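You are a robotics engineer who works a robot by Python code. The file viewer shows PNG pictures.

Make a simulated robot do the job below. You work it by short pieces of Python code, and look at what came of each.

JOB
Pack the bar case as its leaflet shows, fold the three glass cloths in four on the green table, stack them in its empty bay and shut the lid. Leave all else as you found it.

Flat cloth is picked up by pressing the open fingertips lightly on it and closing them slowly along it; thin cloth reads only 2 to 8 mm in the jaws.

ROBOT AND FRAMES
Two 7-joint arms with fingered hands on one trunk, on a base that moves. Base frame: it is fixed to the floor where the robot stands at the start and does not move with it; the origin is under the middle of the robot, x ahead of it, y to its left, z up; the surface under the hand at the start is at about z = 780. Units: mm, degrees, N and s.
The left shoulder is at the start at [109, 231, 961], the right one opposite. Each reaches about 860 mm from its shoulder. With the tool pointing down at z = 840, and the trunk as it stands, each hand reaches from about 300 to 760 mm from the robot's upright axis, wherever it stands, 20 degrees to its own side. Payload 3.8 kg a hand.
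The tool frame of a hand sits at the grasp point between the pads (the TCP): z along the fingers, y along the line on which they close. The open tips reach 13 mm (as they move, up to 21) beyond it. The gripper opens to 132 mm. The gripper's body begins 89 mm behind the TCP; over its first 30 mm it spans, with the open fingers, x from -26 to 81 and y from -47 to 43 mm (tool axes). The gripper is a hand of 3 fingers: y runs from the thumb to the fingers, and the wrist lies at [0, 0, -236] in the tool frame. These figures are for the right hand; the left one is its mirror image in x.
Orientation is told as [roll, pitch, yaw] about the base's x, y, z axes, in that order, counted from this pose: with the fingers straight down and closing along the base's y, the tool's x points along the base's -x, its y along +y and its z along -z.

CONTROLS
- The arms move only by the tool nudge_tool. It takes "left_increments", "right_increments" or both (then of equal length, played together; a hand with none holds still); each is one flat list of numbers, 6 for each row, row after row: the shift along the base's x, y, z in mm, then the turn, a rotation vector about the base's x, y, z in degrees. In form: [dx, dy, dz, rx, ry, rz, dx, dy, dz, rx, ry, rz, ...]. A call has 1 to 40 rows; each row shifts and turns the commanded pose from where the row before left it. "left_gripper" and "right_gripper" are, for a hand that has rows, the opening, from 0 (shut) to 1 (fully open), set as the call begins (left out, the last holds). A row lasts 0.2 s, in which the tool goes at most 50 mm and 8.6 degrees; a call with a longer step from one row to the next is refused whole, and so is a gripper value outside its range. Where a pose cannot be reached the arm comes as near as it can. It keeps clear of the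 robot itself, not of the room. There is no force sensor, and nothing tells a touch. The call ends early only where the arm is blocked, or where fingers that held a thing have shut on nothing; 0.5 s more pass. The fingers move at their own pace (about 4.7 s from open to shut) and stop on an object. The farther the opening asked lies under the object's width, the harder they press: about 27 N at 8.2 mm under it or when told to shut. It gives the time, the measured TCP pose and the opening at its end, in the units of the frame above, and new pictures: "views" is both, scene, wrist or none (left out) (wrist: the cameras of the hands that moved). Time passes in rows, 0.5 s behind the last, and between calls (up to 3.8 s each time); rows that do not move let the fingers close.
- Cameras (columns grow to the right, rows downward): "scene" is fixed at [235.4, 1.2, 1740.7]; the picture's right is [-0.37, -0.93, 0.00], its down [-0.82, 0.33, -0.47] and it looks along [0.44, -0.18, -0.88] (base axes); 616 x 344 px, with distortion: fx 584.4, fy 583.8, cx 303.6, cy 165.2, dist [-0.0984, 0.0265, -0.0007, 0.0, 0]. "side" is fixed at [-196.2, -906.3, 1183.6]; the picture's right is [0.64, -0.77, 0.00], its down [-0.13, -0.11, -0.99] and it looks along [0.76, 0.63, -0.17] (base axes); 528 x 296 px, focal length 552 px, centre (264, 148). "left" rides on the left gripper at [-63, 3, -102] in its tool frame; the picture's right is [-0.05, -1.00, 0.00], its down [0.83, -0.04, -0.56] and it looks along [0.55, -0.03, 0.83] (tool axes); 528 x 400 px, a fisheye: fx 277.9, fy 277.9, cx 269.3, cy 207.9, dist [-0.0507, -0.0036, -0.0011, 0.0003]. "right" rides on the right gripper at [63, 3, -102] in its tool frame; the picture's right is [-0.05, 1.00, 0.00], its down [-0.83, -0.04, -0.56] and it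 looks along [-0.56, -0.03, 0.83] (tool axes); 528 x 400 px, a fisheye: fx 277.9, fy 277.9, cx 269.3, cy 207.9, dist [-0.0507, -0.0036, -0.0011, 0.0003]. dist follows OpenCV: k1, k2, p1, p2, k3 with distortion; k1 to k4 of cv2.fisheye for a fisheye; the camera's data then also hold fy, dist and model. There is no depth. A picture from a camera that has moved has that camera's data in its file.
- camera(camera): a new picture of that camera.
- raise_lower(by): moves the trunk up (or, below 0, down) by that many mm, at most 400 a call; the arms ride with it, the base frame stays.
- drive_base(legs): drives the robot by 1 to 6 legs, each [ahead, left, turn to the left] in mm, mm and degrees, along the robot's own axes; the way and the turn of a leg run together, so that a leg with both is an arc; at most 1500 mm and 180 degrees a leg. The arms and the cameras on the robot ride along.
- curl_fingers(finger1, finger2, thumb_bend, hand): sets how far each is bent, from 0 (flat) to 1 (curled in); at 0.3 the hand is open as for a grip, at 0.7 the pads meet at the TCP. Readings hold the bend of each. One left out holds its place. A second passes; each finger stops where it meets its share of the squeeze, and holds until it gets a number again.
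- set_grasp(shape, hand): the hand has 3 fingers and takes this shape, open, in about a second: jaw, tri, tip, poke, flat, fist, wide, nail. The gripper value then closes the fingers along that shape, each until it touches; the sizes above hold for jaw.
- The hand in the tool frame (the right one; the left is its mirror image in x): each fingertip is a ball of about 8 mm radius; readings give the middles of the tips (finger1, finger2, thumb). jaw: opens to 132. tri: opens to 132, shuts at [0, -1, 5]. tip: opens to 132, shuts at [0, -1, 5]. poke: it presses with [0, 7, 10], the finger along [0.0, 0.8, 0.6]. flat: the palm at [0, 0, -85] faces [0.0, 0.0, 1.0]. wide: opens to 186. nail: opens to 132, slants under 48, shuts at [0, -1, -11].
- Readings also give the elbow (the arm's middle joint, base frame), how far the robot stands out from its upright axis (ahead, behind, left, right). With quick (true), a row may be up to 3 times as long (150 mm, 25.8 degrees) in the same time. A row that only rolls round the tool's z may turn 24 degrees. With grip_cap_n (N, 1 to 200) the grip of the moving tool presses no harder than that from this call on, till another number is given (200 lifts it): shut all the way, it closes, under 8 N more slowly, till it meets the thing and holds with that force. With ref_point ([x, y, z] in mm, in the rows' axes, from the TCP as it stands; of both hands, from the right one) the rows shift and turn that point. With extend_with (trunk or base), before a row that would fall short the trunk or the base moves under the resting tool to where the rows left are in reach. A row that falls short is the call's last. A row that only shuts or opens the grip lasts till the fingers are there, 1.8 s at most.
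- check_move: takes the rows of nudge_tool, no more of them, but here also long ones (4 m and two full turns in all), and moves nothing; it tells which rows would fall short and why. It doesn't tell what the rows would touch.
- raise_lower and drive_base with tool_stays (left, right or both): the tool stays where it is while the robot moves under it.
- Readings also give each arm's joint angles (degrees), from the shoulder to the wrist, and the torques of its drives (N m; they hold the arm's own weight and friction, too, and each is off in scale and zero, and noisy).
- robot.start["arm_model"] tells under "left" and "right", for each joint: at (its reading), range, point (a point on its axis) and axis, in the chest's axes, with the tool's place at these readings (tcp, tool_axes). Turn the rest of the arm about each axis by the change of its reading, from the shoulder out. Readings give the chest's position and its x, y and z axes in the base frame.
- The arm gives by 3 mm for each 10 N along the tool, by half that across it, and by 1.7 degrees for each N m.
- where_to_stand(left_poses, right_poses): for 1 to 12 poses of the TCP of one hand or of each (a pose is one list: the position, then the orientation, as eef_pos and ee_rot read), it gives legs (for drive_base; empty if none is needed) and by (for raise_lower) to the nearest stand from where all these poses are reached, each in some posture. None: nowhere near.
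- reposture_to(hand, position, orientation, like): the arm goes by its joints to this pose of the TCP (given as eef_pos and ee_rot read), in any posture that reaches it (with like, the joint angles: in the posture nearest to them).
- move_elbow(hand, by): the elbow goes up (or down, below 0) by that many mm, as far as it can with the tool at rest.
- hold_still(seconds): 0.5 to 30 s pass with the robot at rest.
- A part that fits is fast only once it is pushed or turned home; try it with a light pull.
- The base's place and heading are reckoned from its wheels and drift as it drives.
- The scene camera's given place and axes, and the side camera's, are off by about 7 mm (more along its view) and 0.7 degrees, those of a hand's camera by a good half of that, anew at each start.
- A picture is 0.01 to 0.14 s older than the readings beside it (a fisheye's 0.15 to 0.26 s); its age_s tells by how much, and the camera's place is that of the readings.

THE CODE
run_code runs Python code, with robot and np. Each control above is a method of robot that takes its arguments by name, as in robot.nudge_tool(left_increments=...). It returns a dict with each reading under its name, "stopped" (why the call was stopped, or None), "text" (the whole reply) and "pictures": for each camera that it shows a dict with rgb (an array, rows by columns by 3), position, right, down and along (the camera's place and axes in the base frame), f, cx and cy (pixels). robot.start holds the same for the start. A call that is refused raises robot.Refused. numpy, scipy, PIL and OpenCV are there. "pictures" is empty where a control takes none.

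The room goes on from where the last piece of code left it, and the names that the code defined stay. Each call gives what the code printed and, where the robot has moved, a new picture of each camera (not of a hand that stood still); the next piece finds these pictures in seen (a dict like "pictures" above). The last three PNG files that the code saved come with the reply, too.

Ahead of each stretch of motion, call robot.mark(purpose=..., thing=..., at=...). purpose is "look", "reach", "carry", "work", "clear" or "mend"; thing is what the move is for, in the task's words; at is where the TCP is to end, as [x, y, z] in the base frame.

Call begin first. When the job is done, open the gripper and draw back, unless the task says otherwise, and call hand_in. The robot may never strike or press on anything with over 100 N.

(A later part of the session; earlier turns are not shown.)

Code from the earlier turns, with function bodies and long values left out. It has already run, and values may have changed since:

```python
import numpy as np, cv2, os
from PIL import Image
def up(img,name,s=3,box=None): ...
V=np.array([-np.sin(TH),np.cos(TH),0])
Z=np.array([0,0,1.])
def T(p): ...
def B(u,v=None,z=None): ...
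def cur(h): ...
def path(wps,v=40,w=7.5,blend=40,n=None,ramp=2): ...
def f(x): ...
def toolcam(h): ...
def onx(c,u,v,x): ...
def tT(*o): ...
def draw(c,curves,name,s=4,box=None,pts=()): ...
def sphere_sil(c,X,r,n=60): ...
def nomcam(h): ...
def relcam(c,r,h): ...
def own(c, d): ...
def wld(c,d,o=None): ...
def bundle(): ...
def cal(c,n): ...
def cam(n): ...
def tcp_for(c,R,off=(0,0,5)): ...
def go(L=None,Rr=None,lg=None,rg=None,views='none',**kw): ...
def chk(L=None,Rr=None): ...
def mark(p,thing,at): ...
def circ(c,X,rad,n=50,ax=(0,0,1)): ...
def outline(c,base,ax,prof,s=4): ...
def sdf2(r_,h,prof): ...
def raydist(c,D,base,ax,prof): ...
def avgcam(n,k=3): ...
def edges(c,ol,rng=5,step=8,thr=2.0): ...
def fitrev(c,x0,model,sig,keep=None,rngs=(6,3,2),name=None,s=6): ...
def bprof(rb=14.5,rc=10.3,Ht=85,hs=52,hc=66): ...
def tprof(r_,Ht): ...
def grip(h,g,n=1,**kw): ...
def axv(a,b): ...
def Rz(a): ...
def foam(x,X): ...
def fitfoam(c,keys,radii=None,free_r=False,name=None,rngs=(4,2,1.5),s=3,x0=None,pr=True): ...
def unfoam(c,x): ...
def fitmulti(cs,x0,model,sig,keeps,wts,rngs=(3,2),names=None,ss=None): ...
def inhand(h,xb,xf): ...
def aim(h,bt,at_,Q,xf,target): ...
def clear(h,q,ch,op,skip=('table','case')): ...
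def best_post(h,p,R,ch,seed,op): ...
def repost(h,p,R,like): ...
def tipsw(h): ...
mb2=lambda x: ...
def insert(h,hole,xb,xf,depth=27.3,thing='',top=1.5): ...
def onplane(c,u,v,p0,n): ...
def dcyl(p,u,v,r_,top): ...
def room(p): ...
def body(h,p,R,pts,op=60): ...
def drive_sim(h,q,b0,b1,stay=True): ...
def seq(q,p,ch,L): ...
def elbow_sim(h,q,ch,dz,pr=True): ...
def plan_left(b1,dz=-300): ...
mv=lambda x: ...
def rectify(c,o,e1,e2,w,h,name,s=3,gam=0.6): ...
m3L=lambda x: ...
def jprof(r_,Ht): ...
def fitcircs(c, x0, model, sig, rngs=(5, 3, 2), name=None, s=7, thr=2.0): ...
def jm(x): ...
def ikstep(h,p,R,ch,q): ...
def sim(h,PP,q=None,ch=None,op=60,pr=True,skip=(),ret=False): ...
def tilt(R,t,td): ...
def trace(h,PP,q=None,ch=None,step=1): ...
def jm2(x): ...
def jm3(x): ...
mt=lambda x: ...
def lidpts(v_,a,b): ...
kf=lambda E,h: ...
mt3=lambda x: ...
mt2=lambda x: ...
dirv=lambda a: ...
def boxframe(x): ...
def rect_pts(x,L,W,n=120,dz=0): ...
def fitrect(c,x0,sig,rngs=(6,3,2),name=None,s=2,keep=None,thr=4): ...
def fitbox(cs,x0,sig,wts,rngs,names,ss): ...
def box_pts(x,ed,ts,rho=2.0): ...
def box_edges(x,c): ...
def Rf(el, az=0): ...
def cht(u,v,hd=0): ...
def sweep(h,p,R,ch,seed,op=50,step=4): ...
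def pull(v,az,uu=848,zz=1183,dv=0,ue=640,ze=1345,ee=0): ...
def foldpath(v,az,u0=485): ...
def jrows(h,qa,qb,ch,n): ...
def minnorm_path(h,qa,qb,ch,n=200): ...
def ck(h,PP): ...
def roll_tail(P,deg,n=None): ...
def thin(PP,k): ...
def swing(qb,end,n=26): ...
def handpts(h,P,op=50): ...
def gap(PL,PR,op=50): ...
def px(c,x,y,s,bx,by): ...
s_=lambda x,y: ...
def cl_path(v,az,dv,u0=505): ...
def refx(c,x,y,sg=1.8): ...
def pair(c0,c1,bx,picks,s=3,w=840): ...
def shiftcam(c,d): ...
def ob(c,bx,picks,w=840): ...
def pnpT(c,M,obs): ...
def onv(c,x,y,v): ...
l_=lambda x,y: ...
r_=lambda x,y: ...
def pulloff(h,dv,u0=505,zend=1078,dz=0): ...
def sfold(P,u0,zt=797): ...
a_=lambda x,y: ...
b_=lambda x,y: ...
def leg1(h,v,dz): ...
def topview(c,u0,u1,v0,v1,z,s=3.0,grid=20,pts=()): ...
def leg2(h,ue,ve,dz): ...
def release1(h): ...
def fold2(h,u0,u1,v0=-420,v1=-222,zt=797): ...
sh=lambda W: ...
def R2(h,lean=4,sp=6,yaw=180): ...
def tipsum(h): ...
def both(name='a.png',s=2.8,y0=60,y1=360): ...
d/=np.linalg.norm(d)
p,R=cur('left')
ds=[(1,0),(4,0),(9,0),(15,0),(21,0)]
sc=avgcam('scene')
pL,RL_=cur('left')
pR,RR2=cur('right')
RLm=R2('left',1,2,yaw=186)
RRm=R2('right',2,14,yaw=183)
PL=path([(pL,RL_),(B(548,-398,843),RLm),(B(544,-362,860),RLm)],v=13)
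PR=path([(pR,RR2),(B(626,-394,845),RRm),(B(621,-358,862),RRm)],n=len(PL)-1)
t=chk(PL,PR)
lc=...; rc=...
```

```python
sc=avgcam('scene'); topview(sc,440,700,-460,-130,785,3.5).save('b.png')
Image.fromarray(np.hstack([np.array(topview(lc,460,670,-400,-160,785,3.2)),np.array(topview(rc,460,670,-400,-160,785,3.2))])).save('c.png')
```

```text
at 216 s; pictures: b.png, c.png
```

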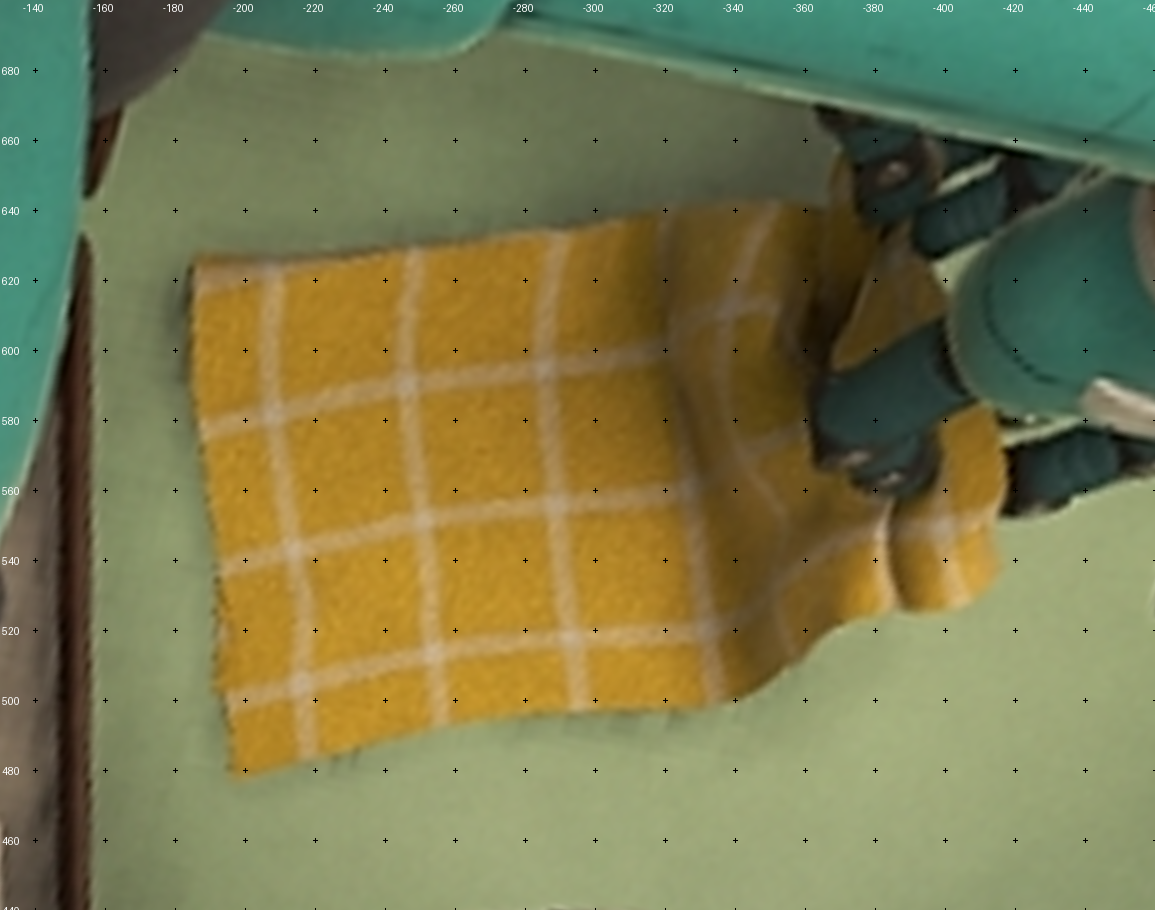

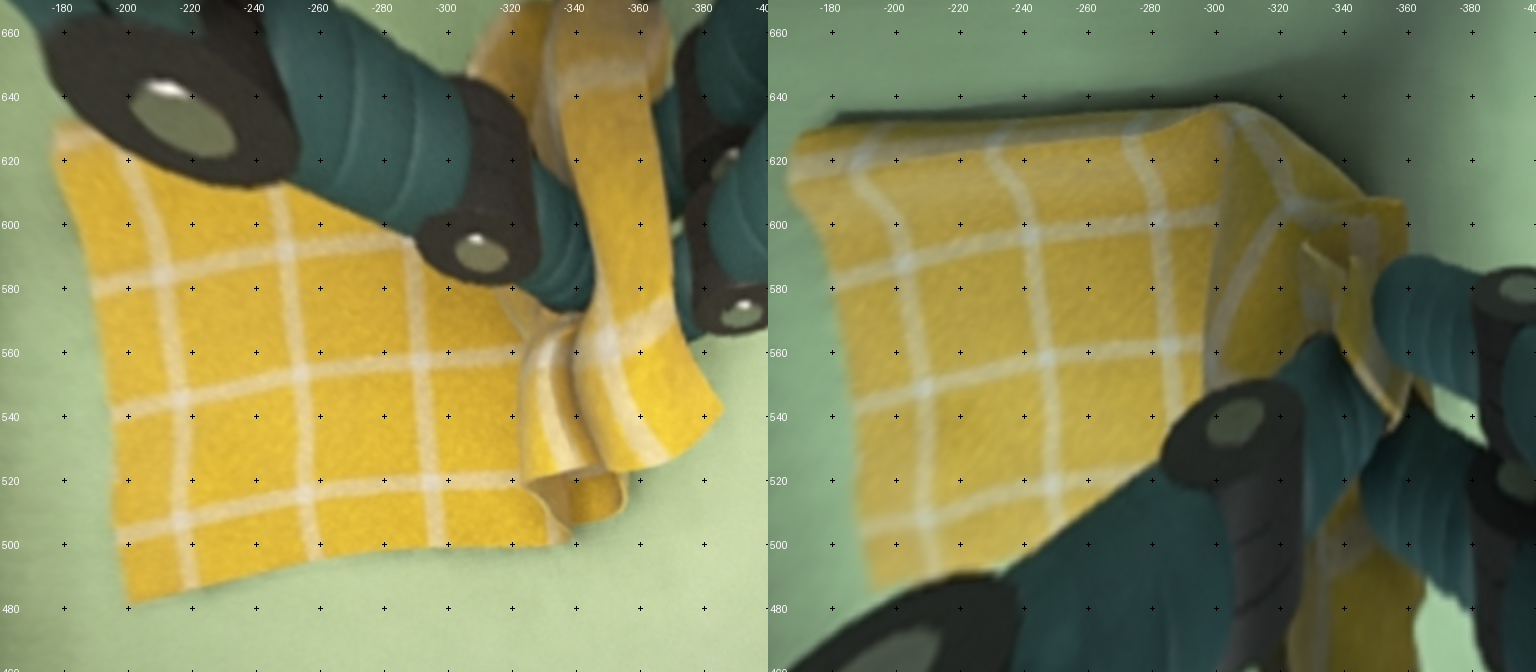

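```python
pL,RL_=cur('left'); pR,RR2=cur('right')
RLe=R2('left',8,2,yaw=186); RRe=R2('right',10,13,yaw=186)
PL=path([(pL,RL_),(B(540,-322,857),R2('left',3,2,yaw=186)),(B(535,-282,835),R2('left',6,2,yaw=186)),(B(532,-256,807),RLe)],v=12)
PR=path([(pR,RR2),(B(618,-310,862),R2('right',4,14,yaw=184)),(B(613,-258,843),R2('right',8,13,yaw=185)),(B(610,-224,816),RRe)],n=len(PL)-1)
print(gap(PL,PR,5)); sim('left',PL,op=5,skip=('table',)); sim('right',PR+[(PR[-1][0]+V*15,RRe)],op=30,skip=('table',)); t=chk(PL,PR)
if 'every row' in t:
    mark('work','yellow glass cloth',PR[-1][0])
    go(PL,PR); lc=avgcam('left'); rc=avgcam('right'); both(y0=20,y1=320); sd=avgcam('side'); up(sd['rgb'],'b.png',7,(195,200,395,296)); sc=avgcam('scene'); topview(sc,440,700,-460,-130,788,3).save('c.png')
```

```text
[17 17 17 17 18 18 18 18 19 19 20 21 22 22]
left 13 rows err 0.0 q [103.  17. -89.  99.  83. -84.  21.] elb [ 568.   -4. 1120.] margin [ 61.  30.  58.  45.  77.  31. 151.] dq 2 {}
right 14 rows err 0.0 q [ 86.  40. -71.  95.  92. -80. 154.] elb [ 551. -525. 1072.] margin [83. 63. 76. 42. 67. 25. 18.] dq 2 {'case': (18, 'fing', 14), 'lid': (11, 'fing', 14), 'leaf': (35, 'cam', 14)}
every row is in reach
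left fingertips at the last pose, as now bent (base frame): [[459.0, -359.0, 801.0], [482.0, -363.0, 801.0], [472.0, -349.0, 804.0]]
right fingertips at the last pose, as now bent (base frame): [[563.0, -348.0, 806.0], [540.0, -345.0, 811.0], [553.0, -334.0, 812.0]]
t 219.1 stopped None
left T [ 532.9 -255.8  807. ] rpy [-7.6, 3.2, 174.2] w 0.0 q [103.3, 17.2, -89.7, 99.5, 82.4, -83.2, 20.6] elbowT [ 567.1   -4.  1122. ]
right T [ 609.3 -224.7  815.1] rpy [-11.3, -11.7, 176.9] w 0.0 q [84.5, 42.0, -70.9, 96.8, 91.6, -80.6, 153.3] elbowT [ 546.1 -537.1 1072.1]
chestT [ 205.5 -191.2 1144.3] bow 17.2 base [151.6, -226.9, -10.8] out [530.0, 280.0, 310.0, 410.0] travel [-439.0, 42.0]
   left off [0.9 0.2 0. ] [-0.2 -0.4  0. ]
   right off [-0.7 -0.7 -0.9] [-0.2  0.   0.1]
at 219 s; pictures: scene, right, left, side, a.png, b.png, c.png
```

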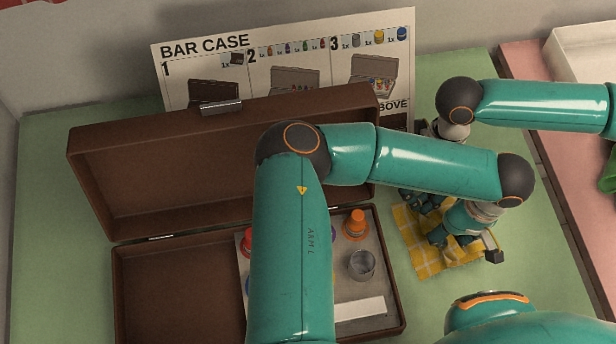

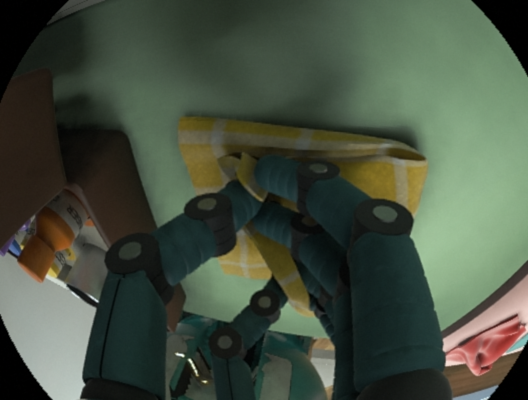

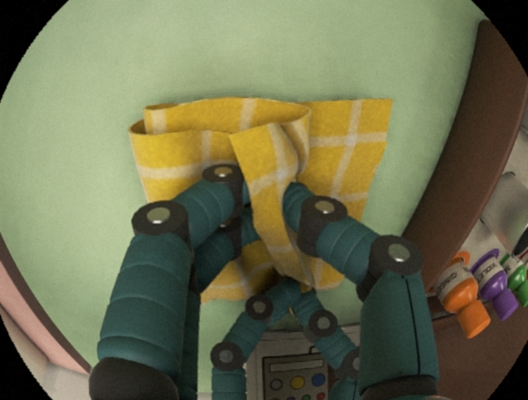

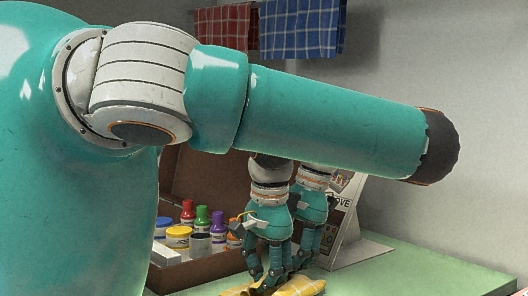

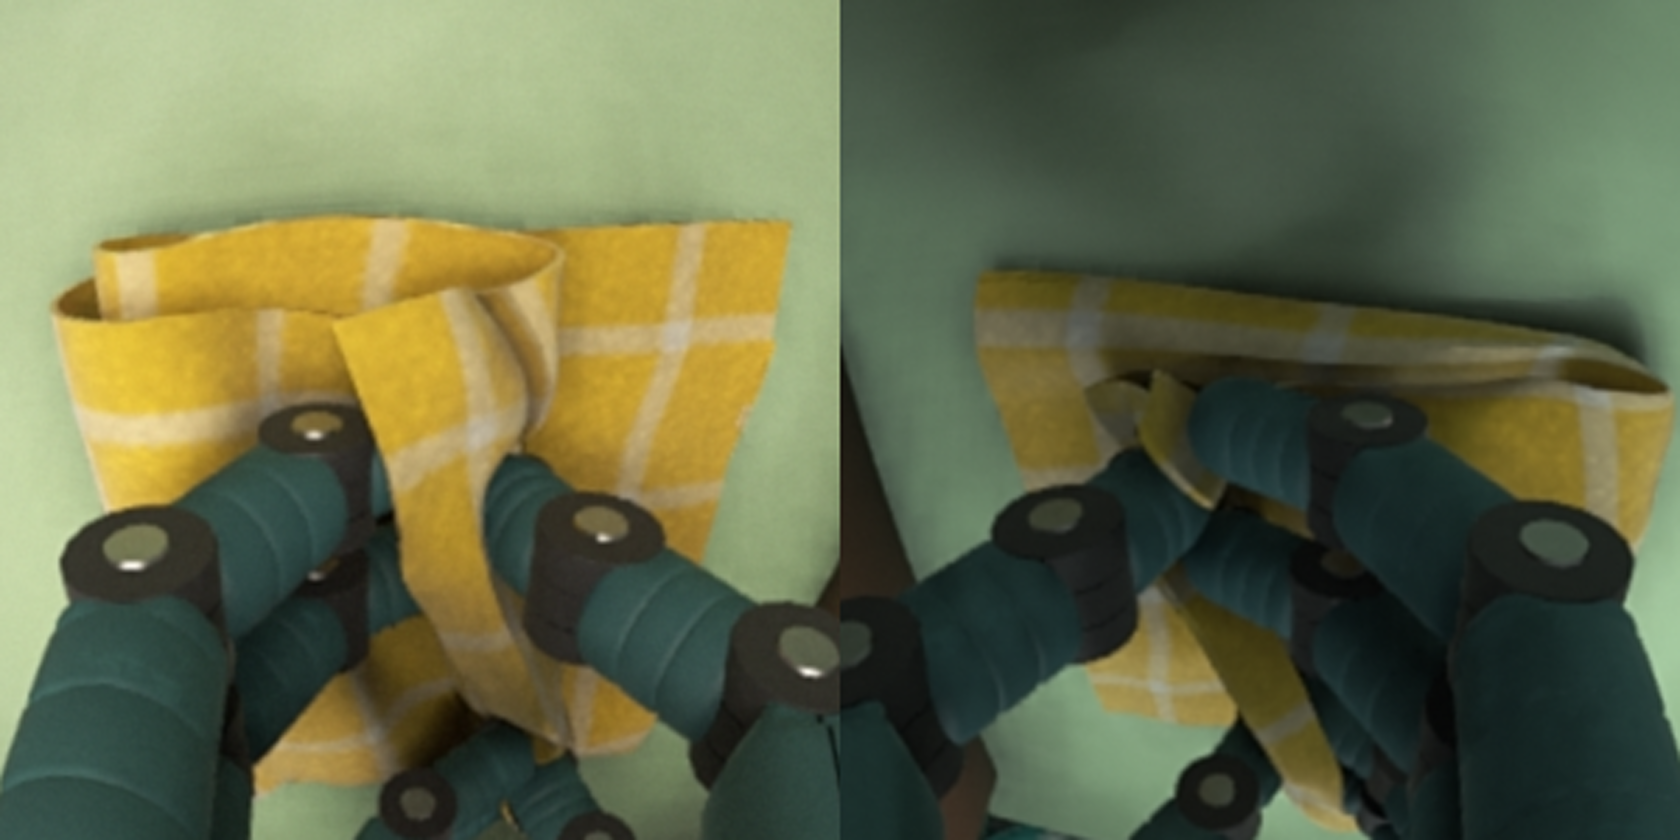

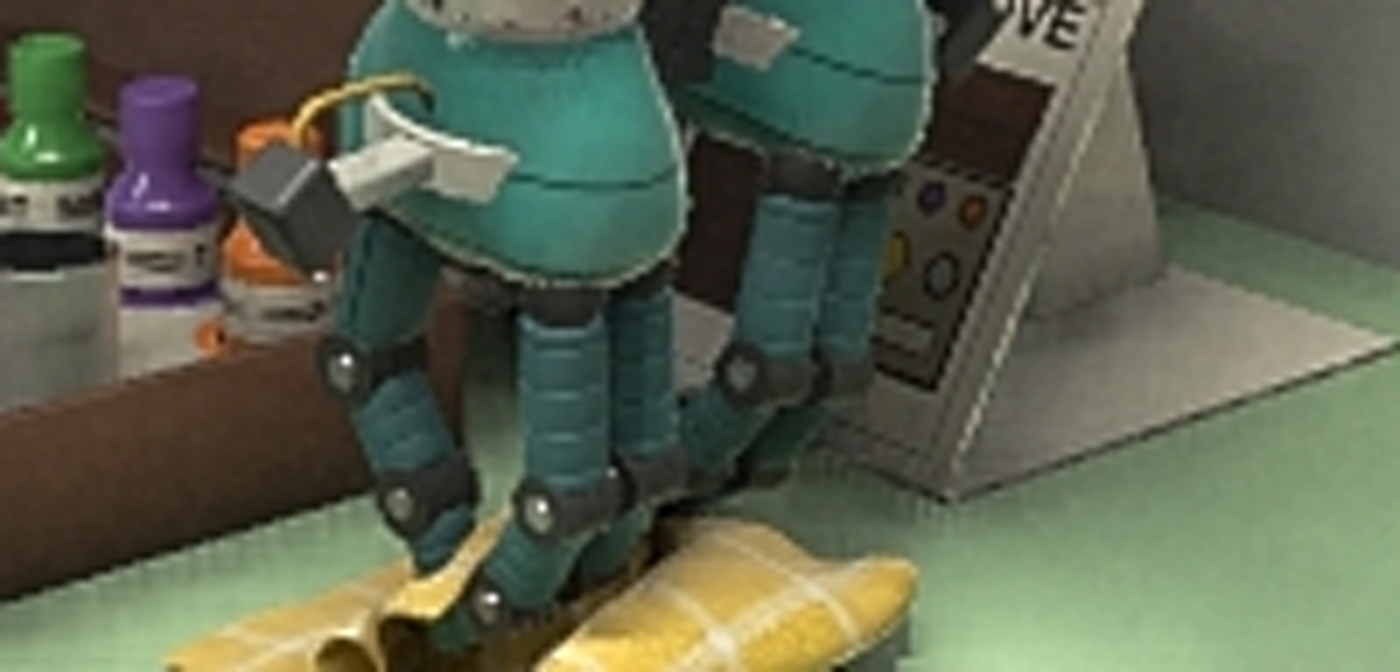

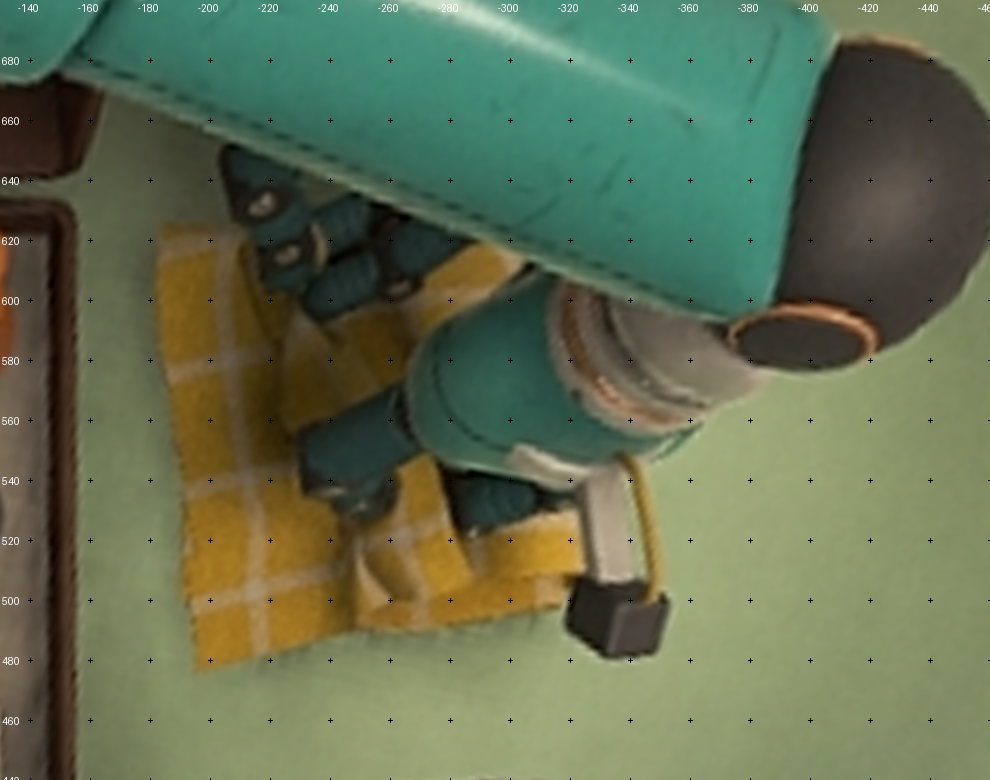

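```python
p,R=cur('left'); d=dirv(95)
W=[(p,R)]+[(p+d*2.9*i-Z*0.25*i,R) for i in range(1,8)]; q_=W[-1][0]; W+=[(q_+d*4.5*i,R) for i in range(1,7)]
print(T(W[-1][0]),gap(W,[cur('right')],40)); sim('left',W,op=40,skip=('table',)); t=chk(W,None)
if 'every row' in t:
    go(W,None,lg=0.3); lc=avgcam('left'); rc=avgcam('right'); both(y0=20,y1=320); sd=avgcam('side'); up(sd['rgb'],'b.png',7,(175,200,375,296))
```

```text
[ 528.8 -208.7  805.2] [21 20 19 18 18 18 18 18 19 20 22 24 26 29]
left 13 rows err 0.0 q [102.  25. -91. 109.  80. -82.  22.] elb [ 572.   40. 1126.] margin [ 67.  41.  56.  35.  82.  32. 150.] dq 1 {'case': (13, 'fing', 13), 'jigger': (36, 'fing', 13)}
every row is in reach
left fingertips at the last pose, as now bent (base frame): [[464.0, -312.0, 799.0], [488.0, -315.0, 800.0], [477.0, -301.0, 803.0]]
t 222.0 stopped None
left T [ 527.9 -208.6  805.8] rpy [-7.6, 3.1, 174.2] w 39.9 q [102.9, 25.1, -91.5, 109.2, 81.0, -81.8, 22.7] elbowT [ 572.5   39.8 1128. ]
chestT [ 206.4 -191.2 1143. ] bow 17.5 base [151.6, -226.8, -10.8] out [530.0, 280.0, 310.0, 410.0] travel [-439.0, 42.0]
   left off [-0.9  0.   0.5] [0.  0.1 0. ]
at 222 s; pictures: scene, left, side, a.png, b.png
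```

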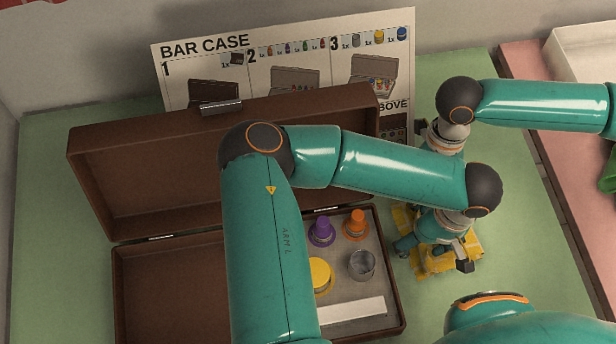

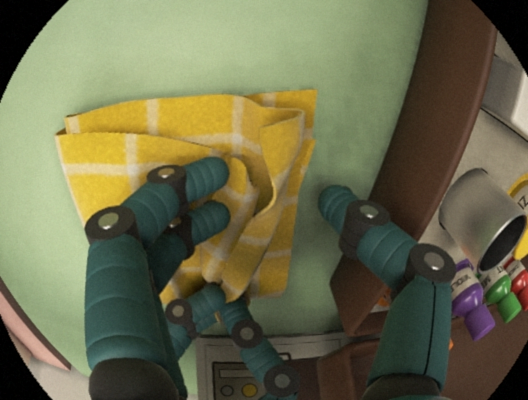

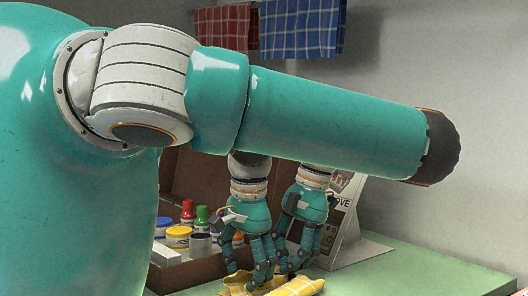

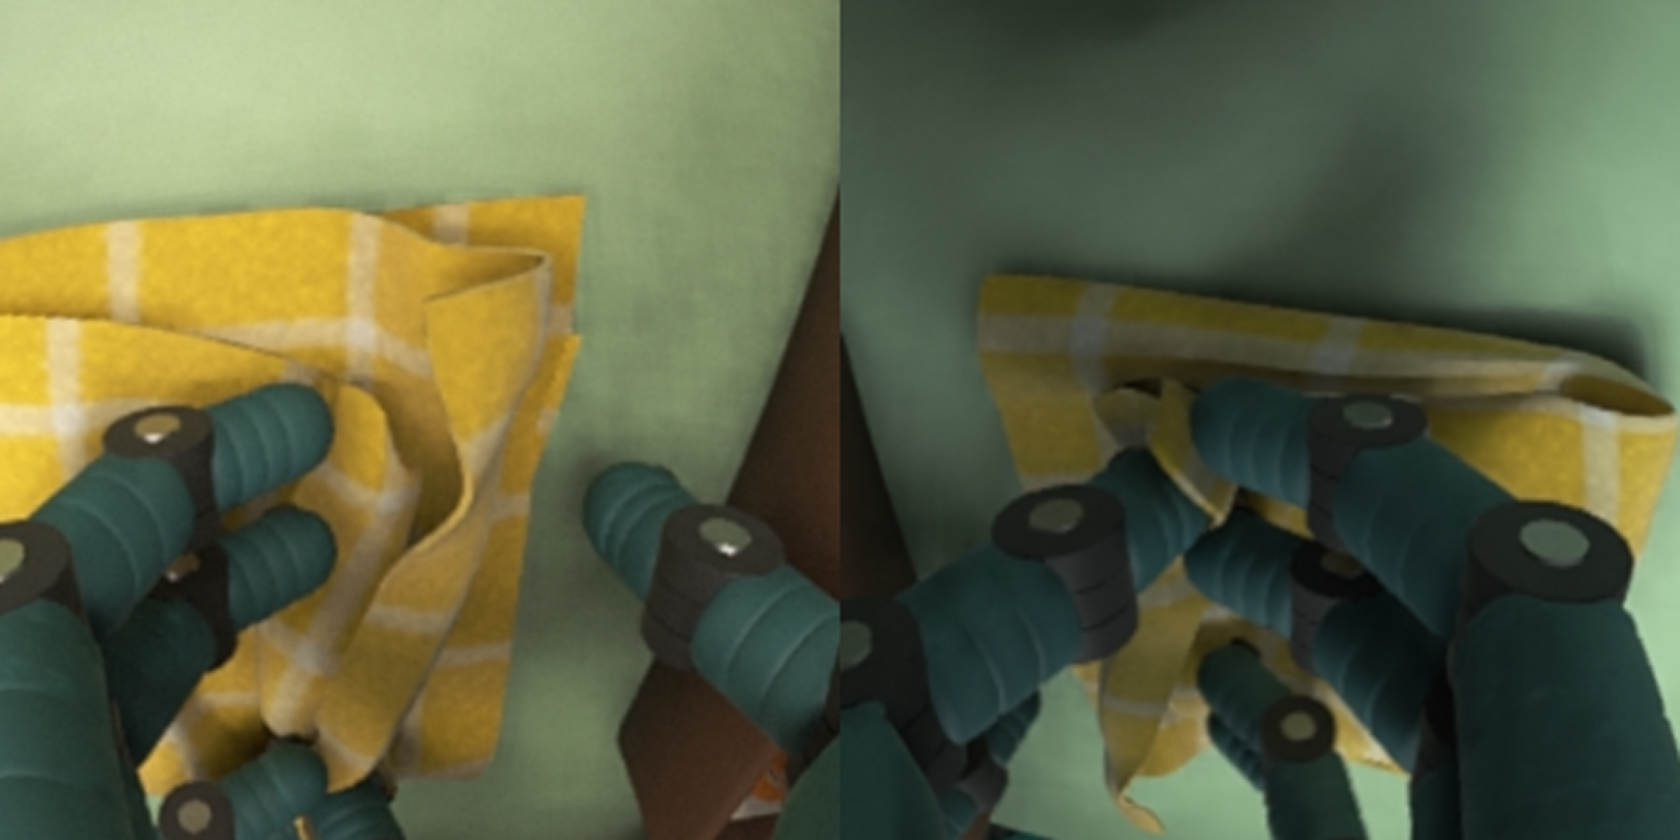

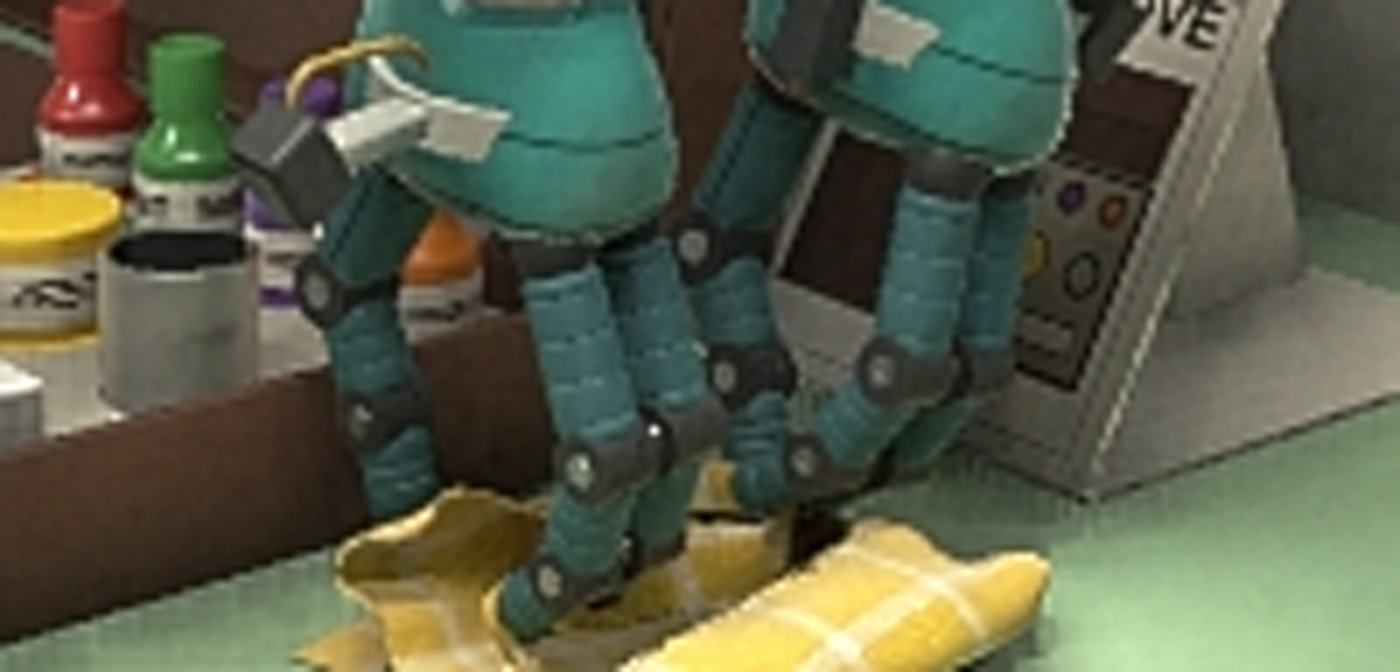

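```python
import inspect
sc=avgcam('scene',4); lc=avgcam('left',3); rc=avgcam('right',3); sd=avgcam('side',4)
from PIL import Image
im=topview(sc,400,720,-420,-100,784,3); im.save('a.png')
both('b.png',2,0,400)
Image.fromarray(sd['rgb'].astype(np.uint8)).resize((1584,888),Image.LANCZOS).save('c.png')
```

```text
at 222 s; pictures: a.png, b.png, c.png
```

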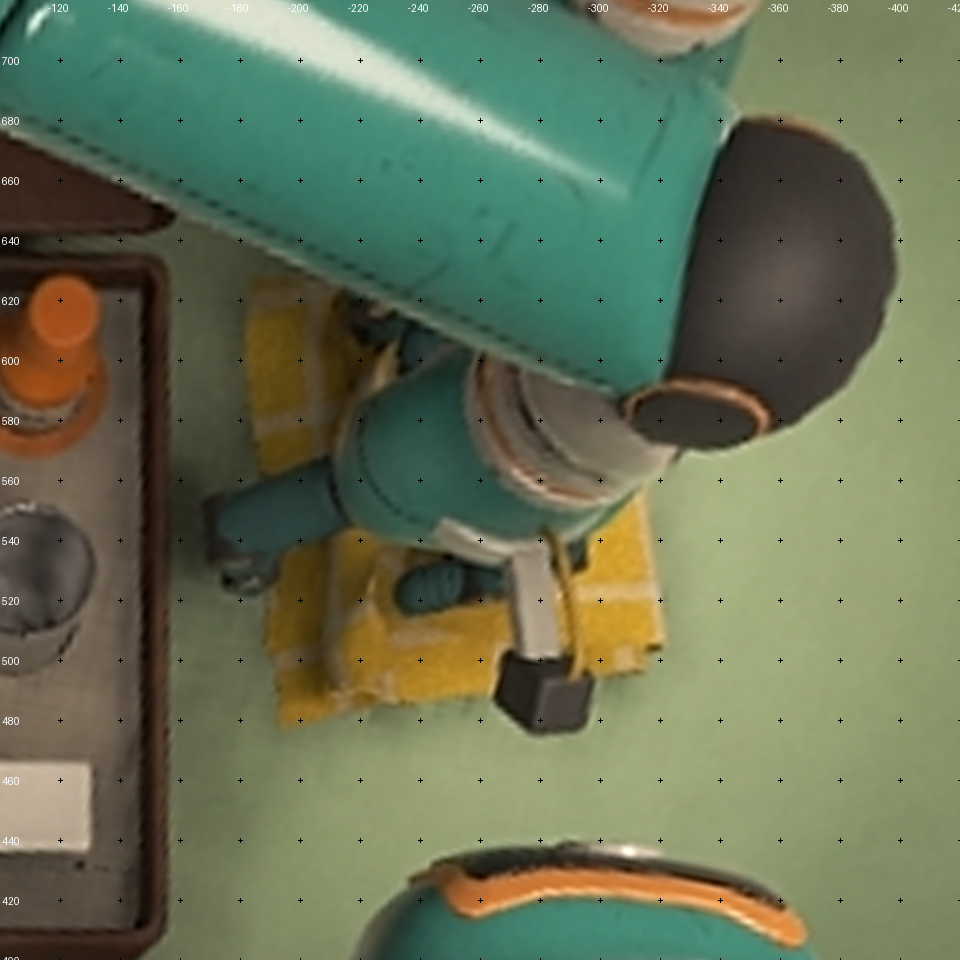

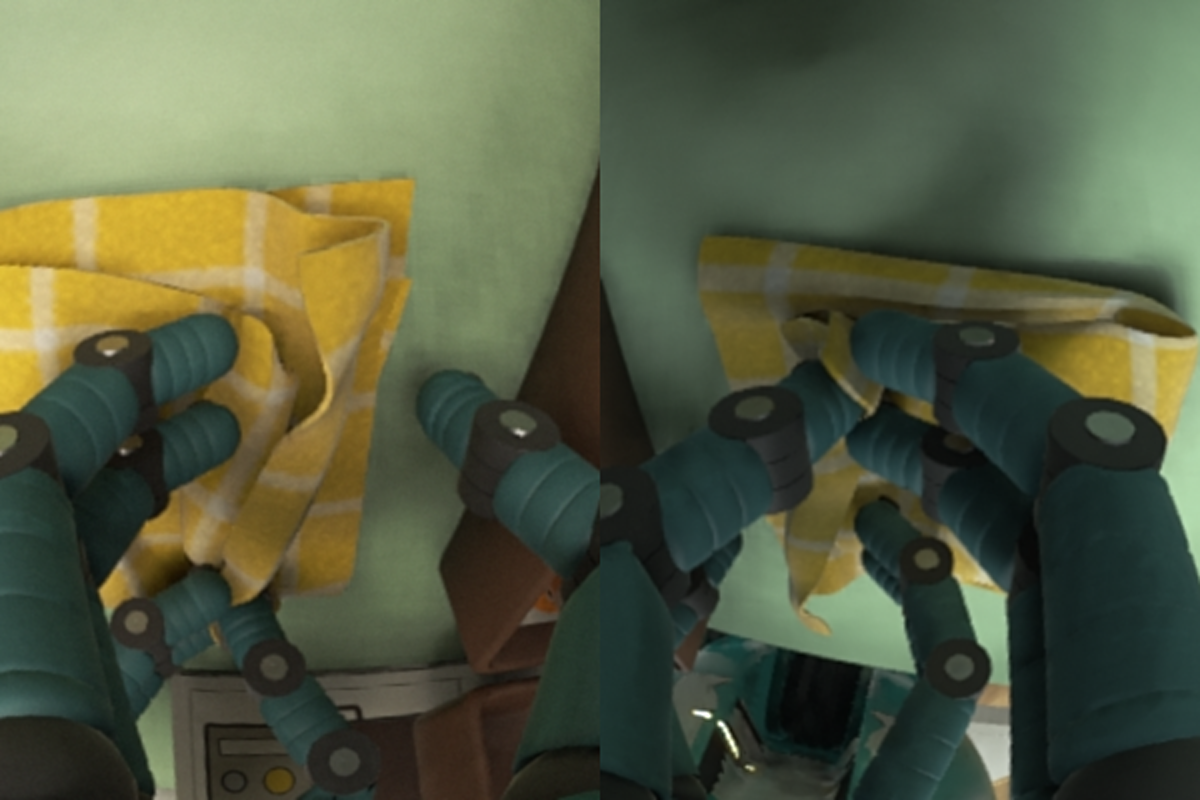

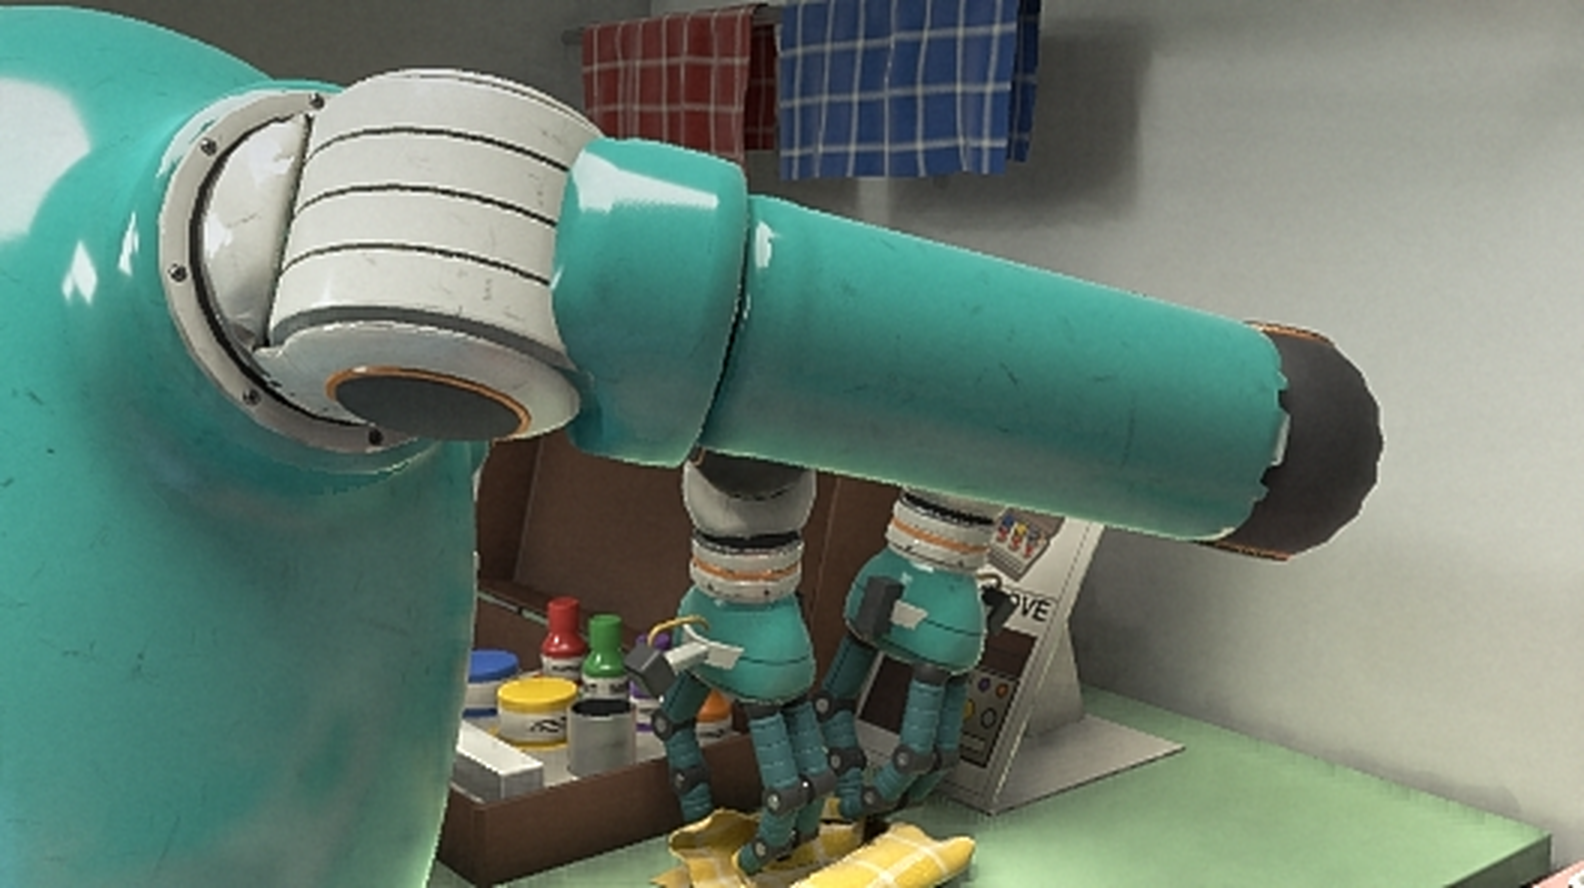

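```python
p,R=cur('right'); 
PR=[(p,R)]+[(p+V*12*min(1,i/6),R) for i in range(1,8)]
PL=[cur('left')]
print(gap(PL,PR,35)); sim('right',PR,op=35)
mark('work','yellow glass cloth',PR[-1][0])
r=go(None,PR,rg=0.22)
lc=avgcam('left',2); rc=avgcam('right',2); both('a.png',2.4,60,400)
```

```text
[30 29 28 27 26 25 25 25]
right 7 rows err 0.0 q [ 86.  40. -71.  96.  92. -81. 154.] elb [ 550. -528. 1071.] margin [84. 63. 76. 47. 72. 34. 18.] dq 0 {'table': (14, 'fing', 7), 'case': (20, 'fing', 6), 'lid': (14, 'fing', 6), 'leaf': (35, 'cam', 7)}
t 223.5 stopped None
right T [ 610.3 -212.2  815.4] rpy [-11.4, -11.6, 176.8] w 29.7 q [85.4, 40.2, -70.8, 95.7, 91.4, -80.8, 154.2] elbowT [ 550.2 -527.1 1070.1]
chestT [ 206.3 -191.3 1142.9] bow 17.5 base [151.6, -226.8, -10.8] out [530.0, 280.0, 310.0, 400.0] travel [-439.0, 42.0]
   right off [ 0.1  0.4 -0.1] [0. 0. 0.]
at 224 s; pictures: scene, right, side, a.png
```

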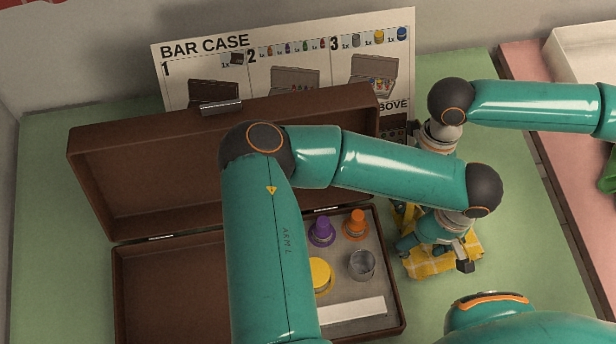

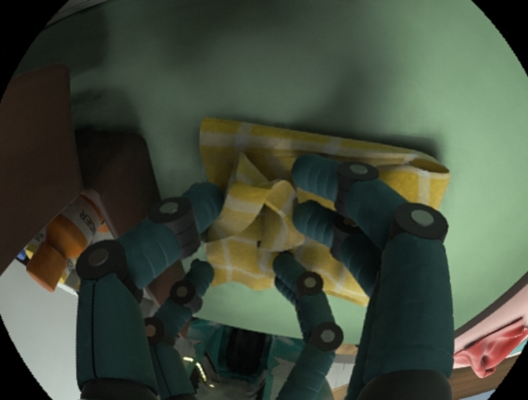

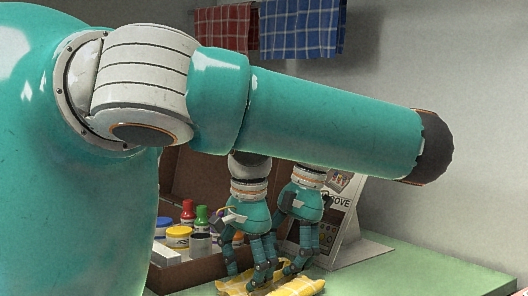

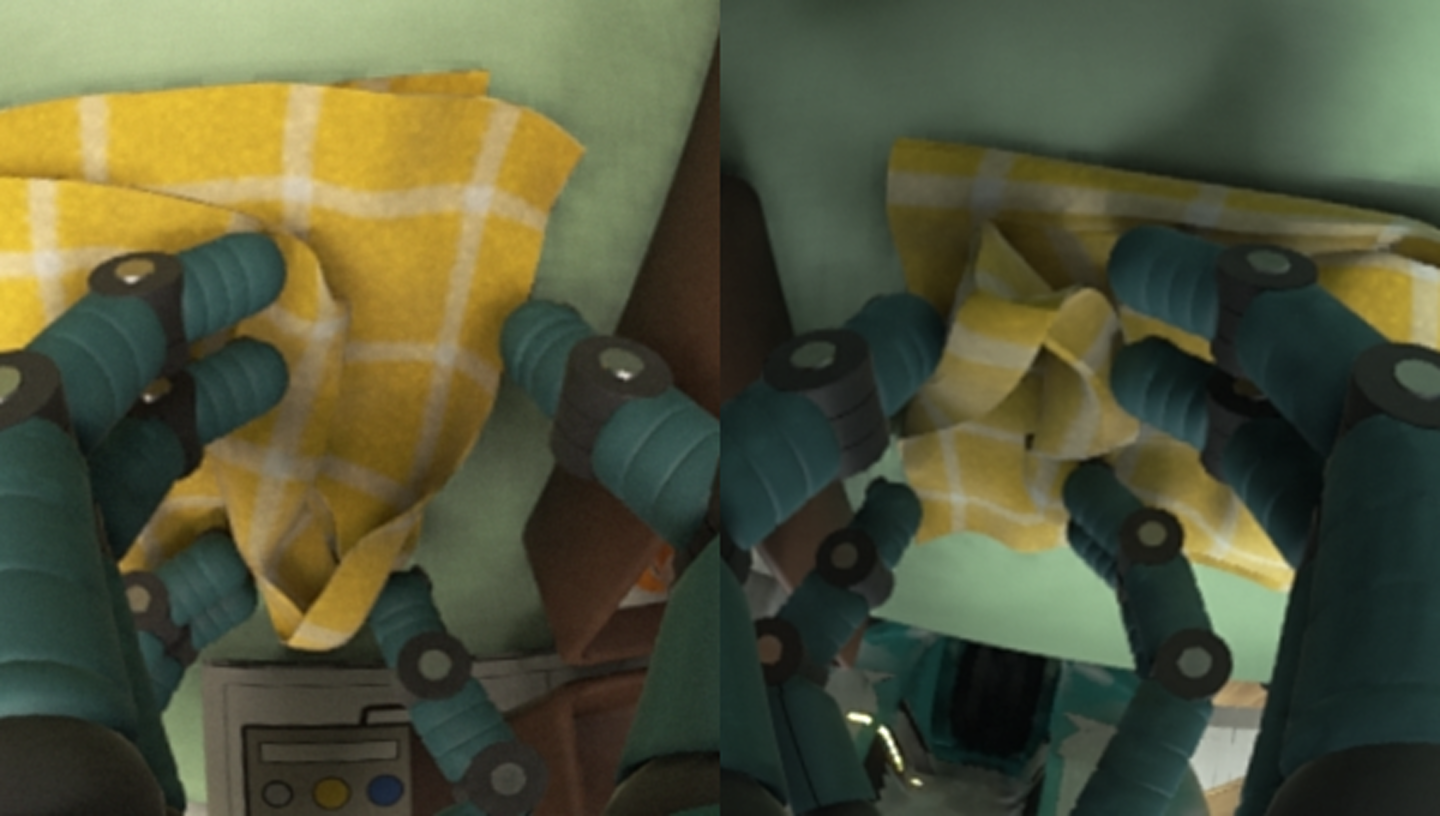

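```python
lc=avgcam('left',5); rc=avgcam('right',5); sd=avgcam('side',6)
up(lc['rgb'],'a.png',5,(150,70,380,350)); up(rc['rgb'],'b.png',6,(170,100,380,310)); up(sd['rgb'],'c.png',10,(205,240,335,296))
print([T(t).round(1) for t in tipsw('left')],[T(t).round(1) for t in tipsw('right')])
```

```text
[array([ 519. , -237.3,  796.7]), array([ 542.4, -235.1,  797.3]), array([ 524.7, -179.9,  805.2])] [array([ 623.6, -232.3,  804.2]), array([ 599.1, -235.9,  808.5]), array([ 607.4, -188.4,  816.5])]
at 224 s; pictures: a.png, b.png, c.png
```

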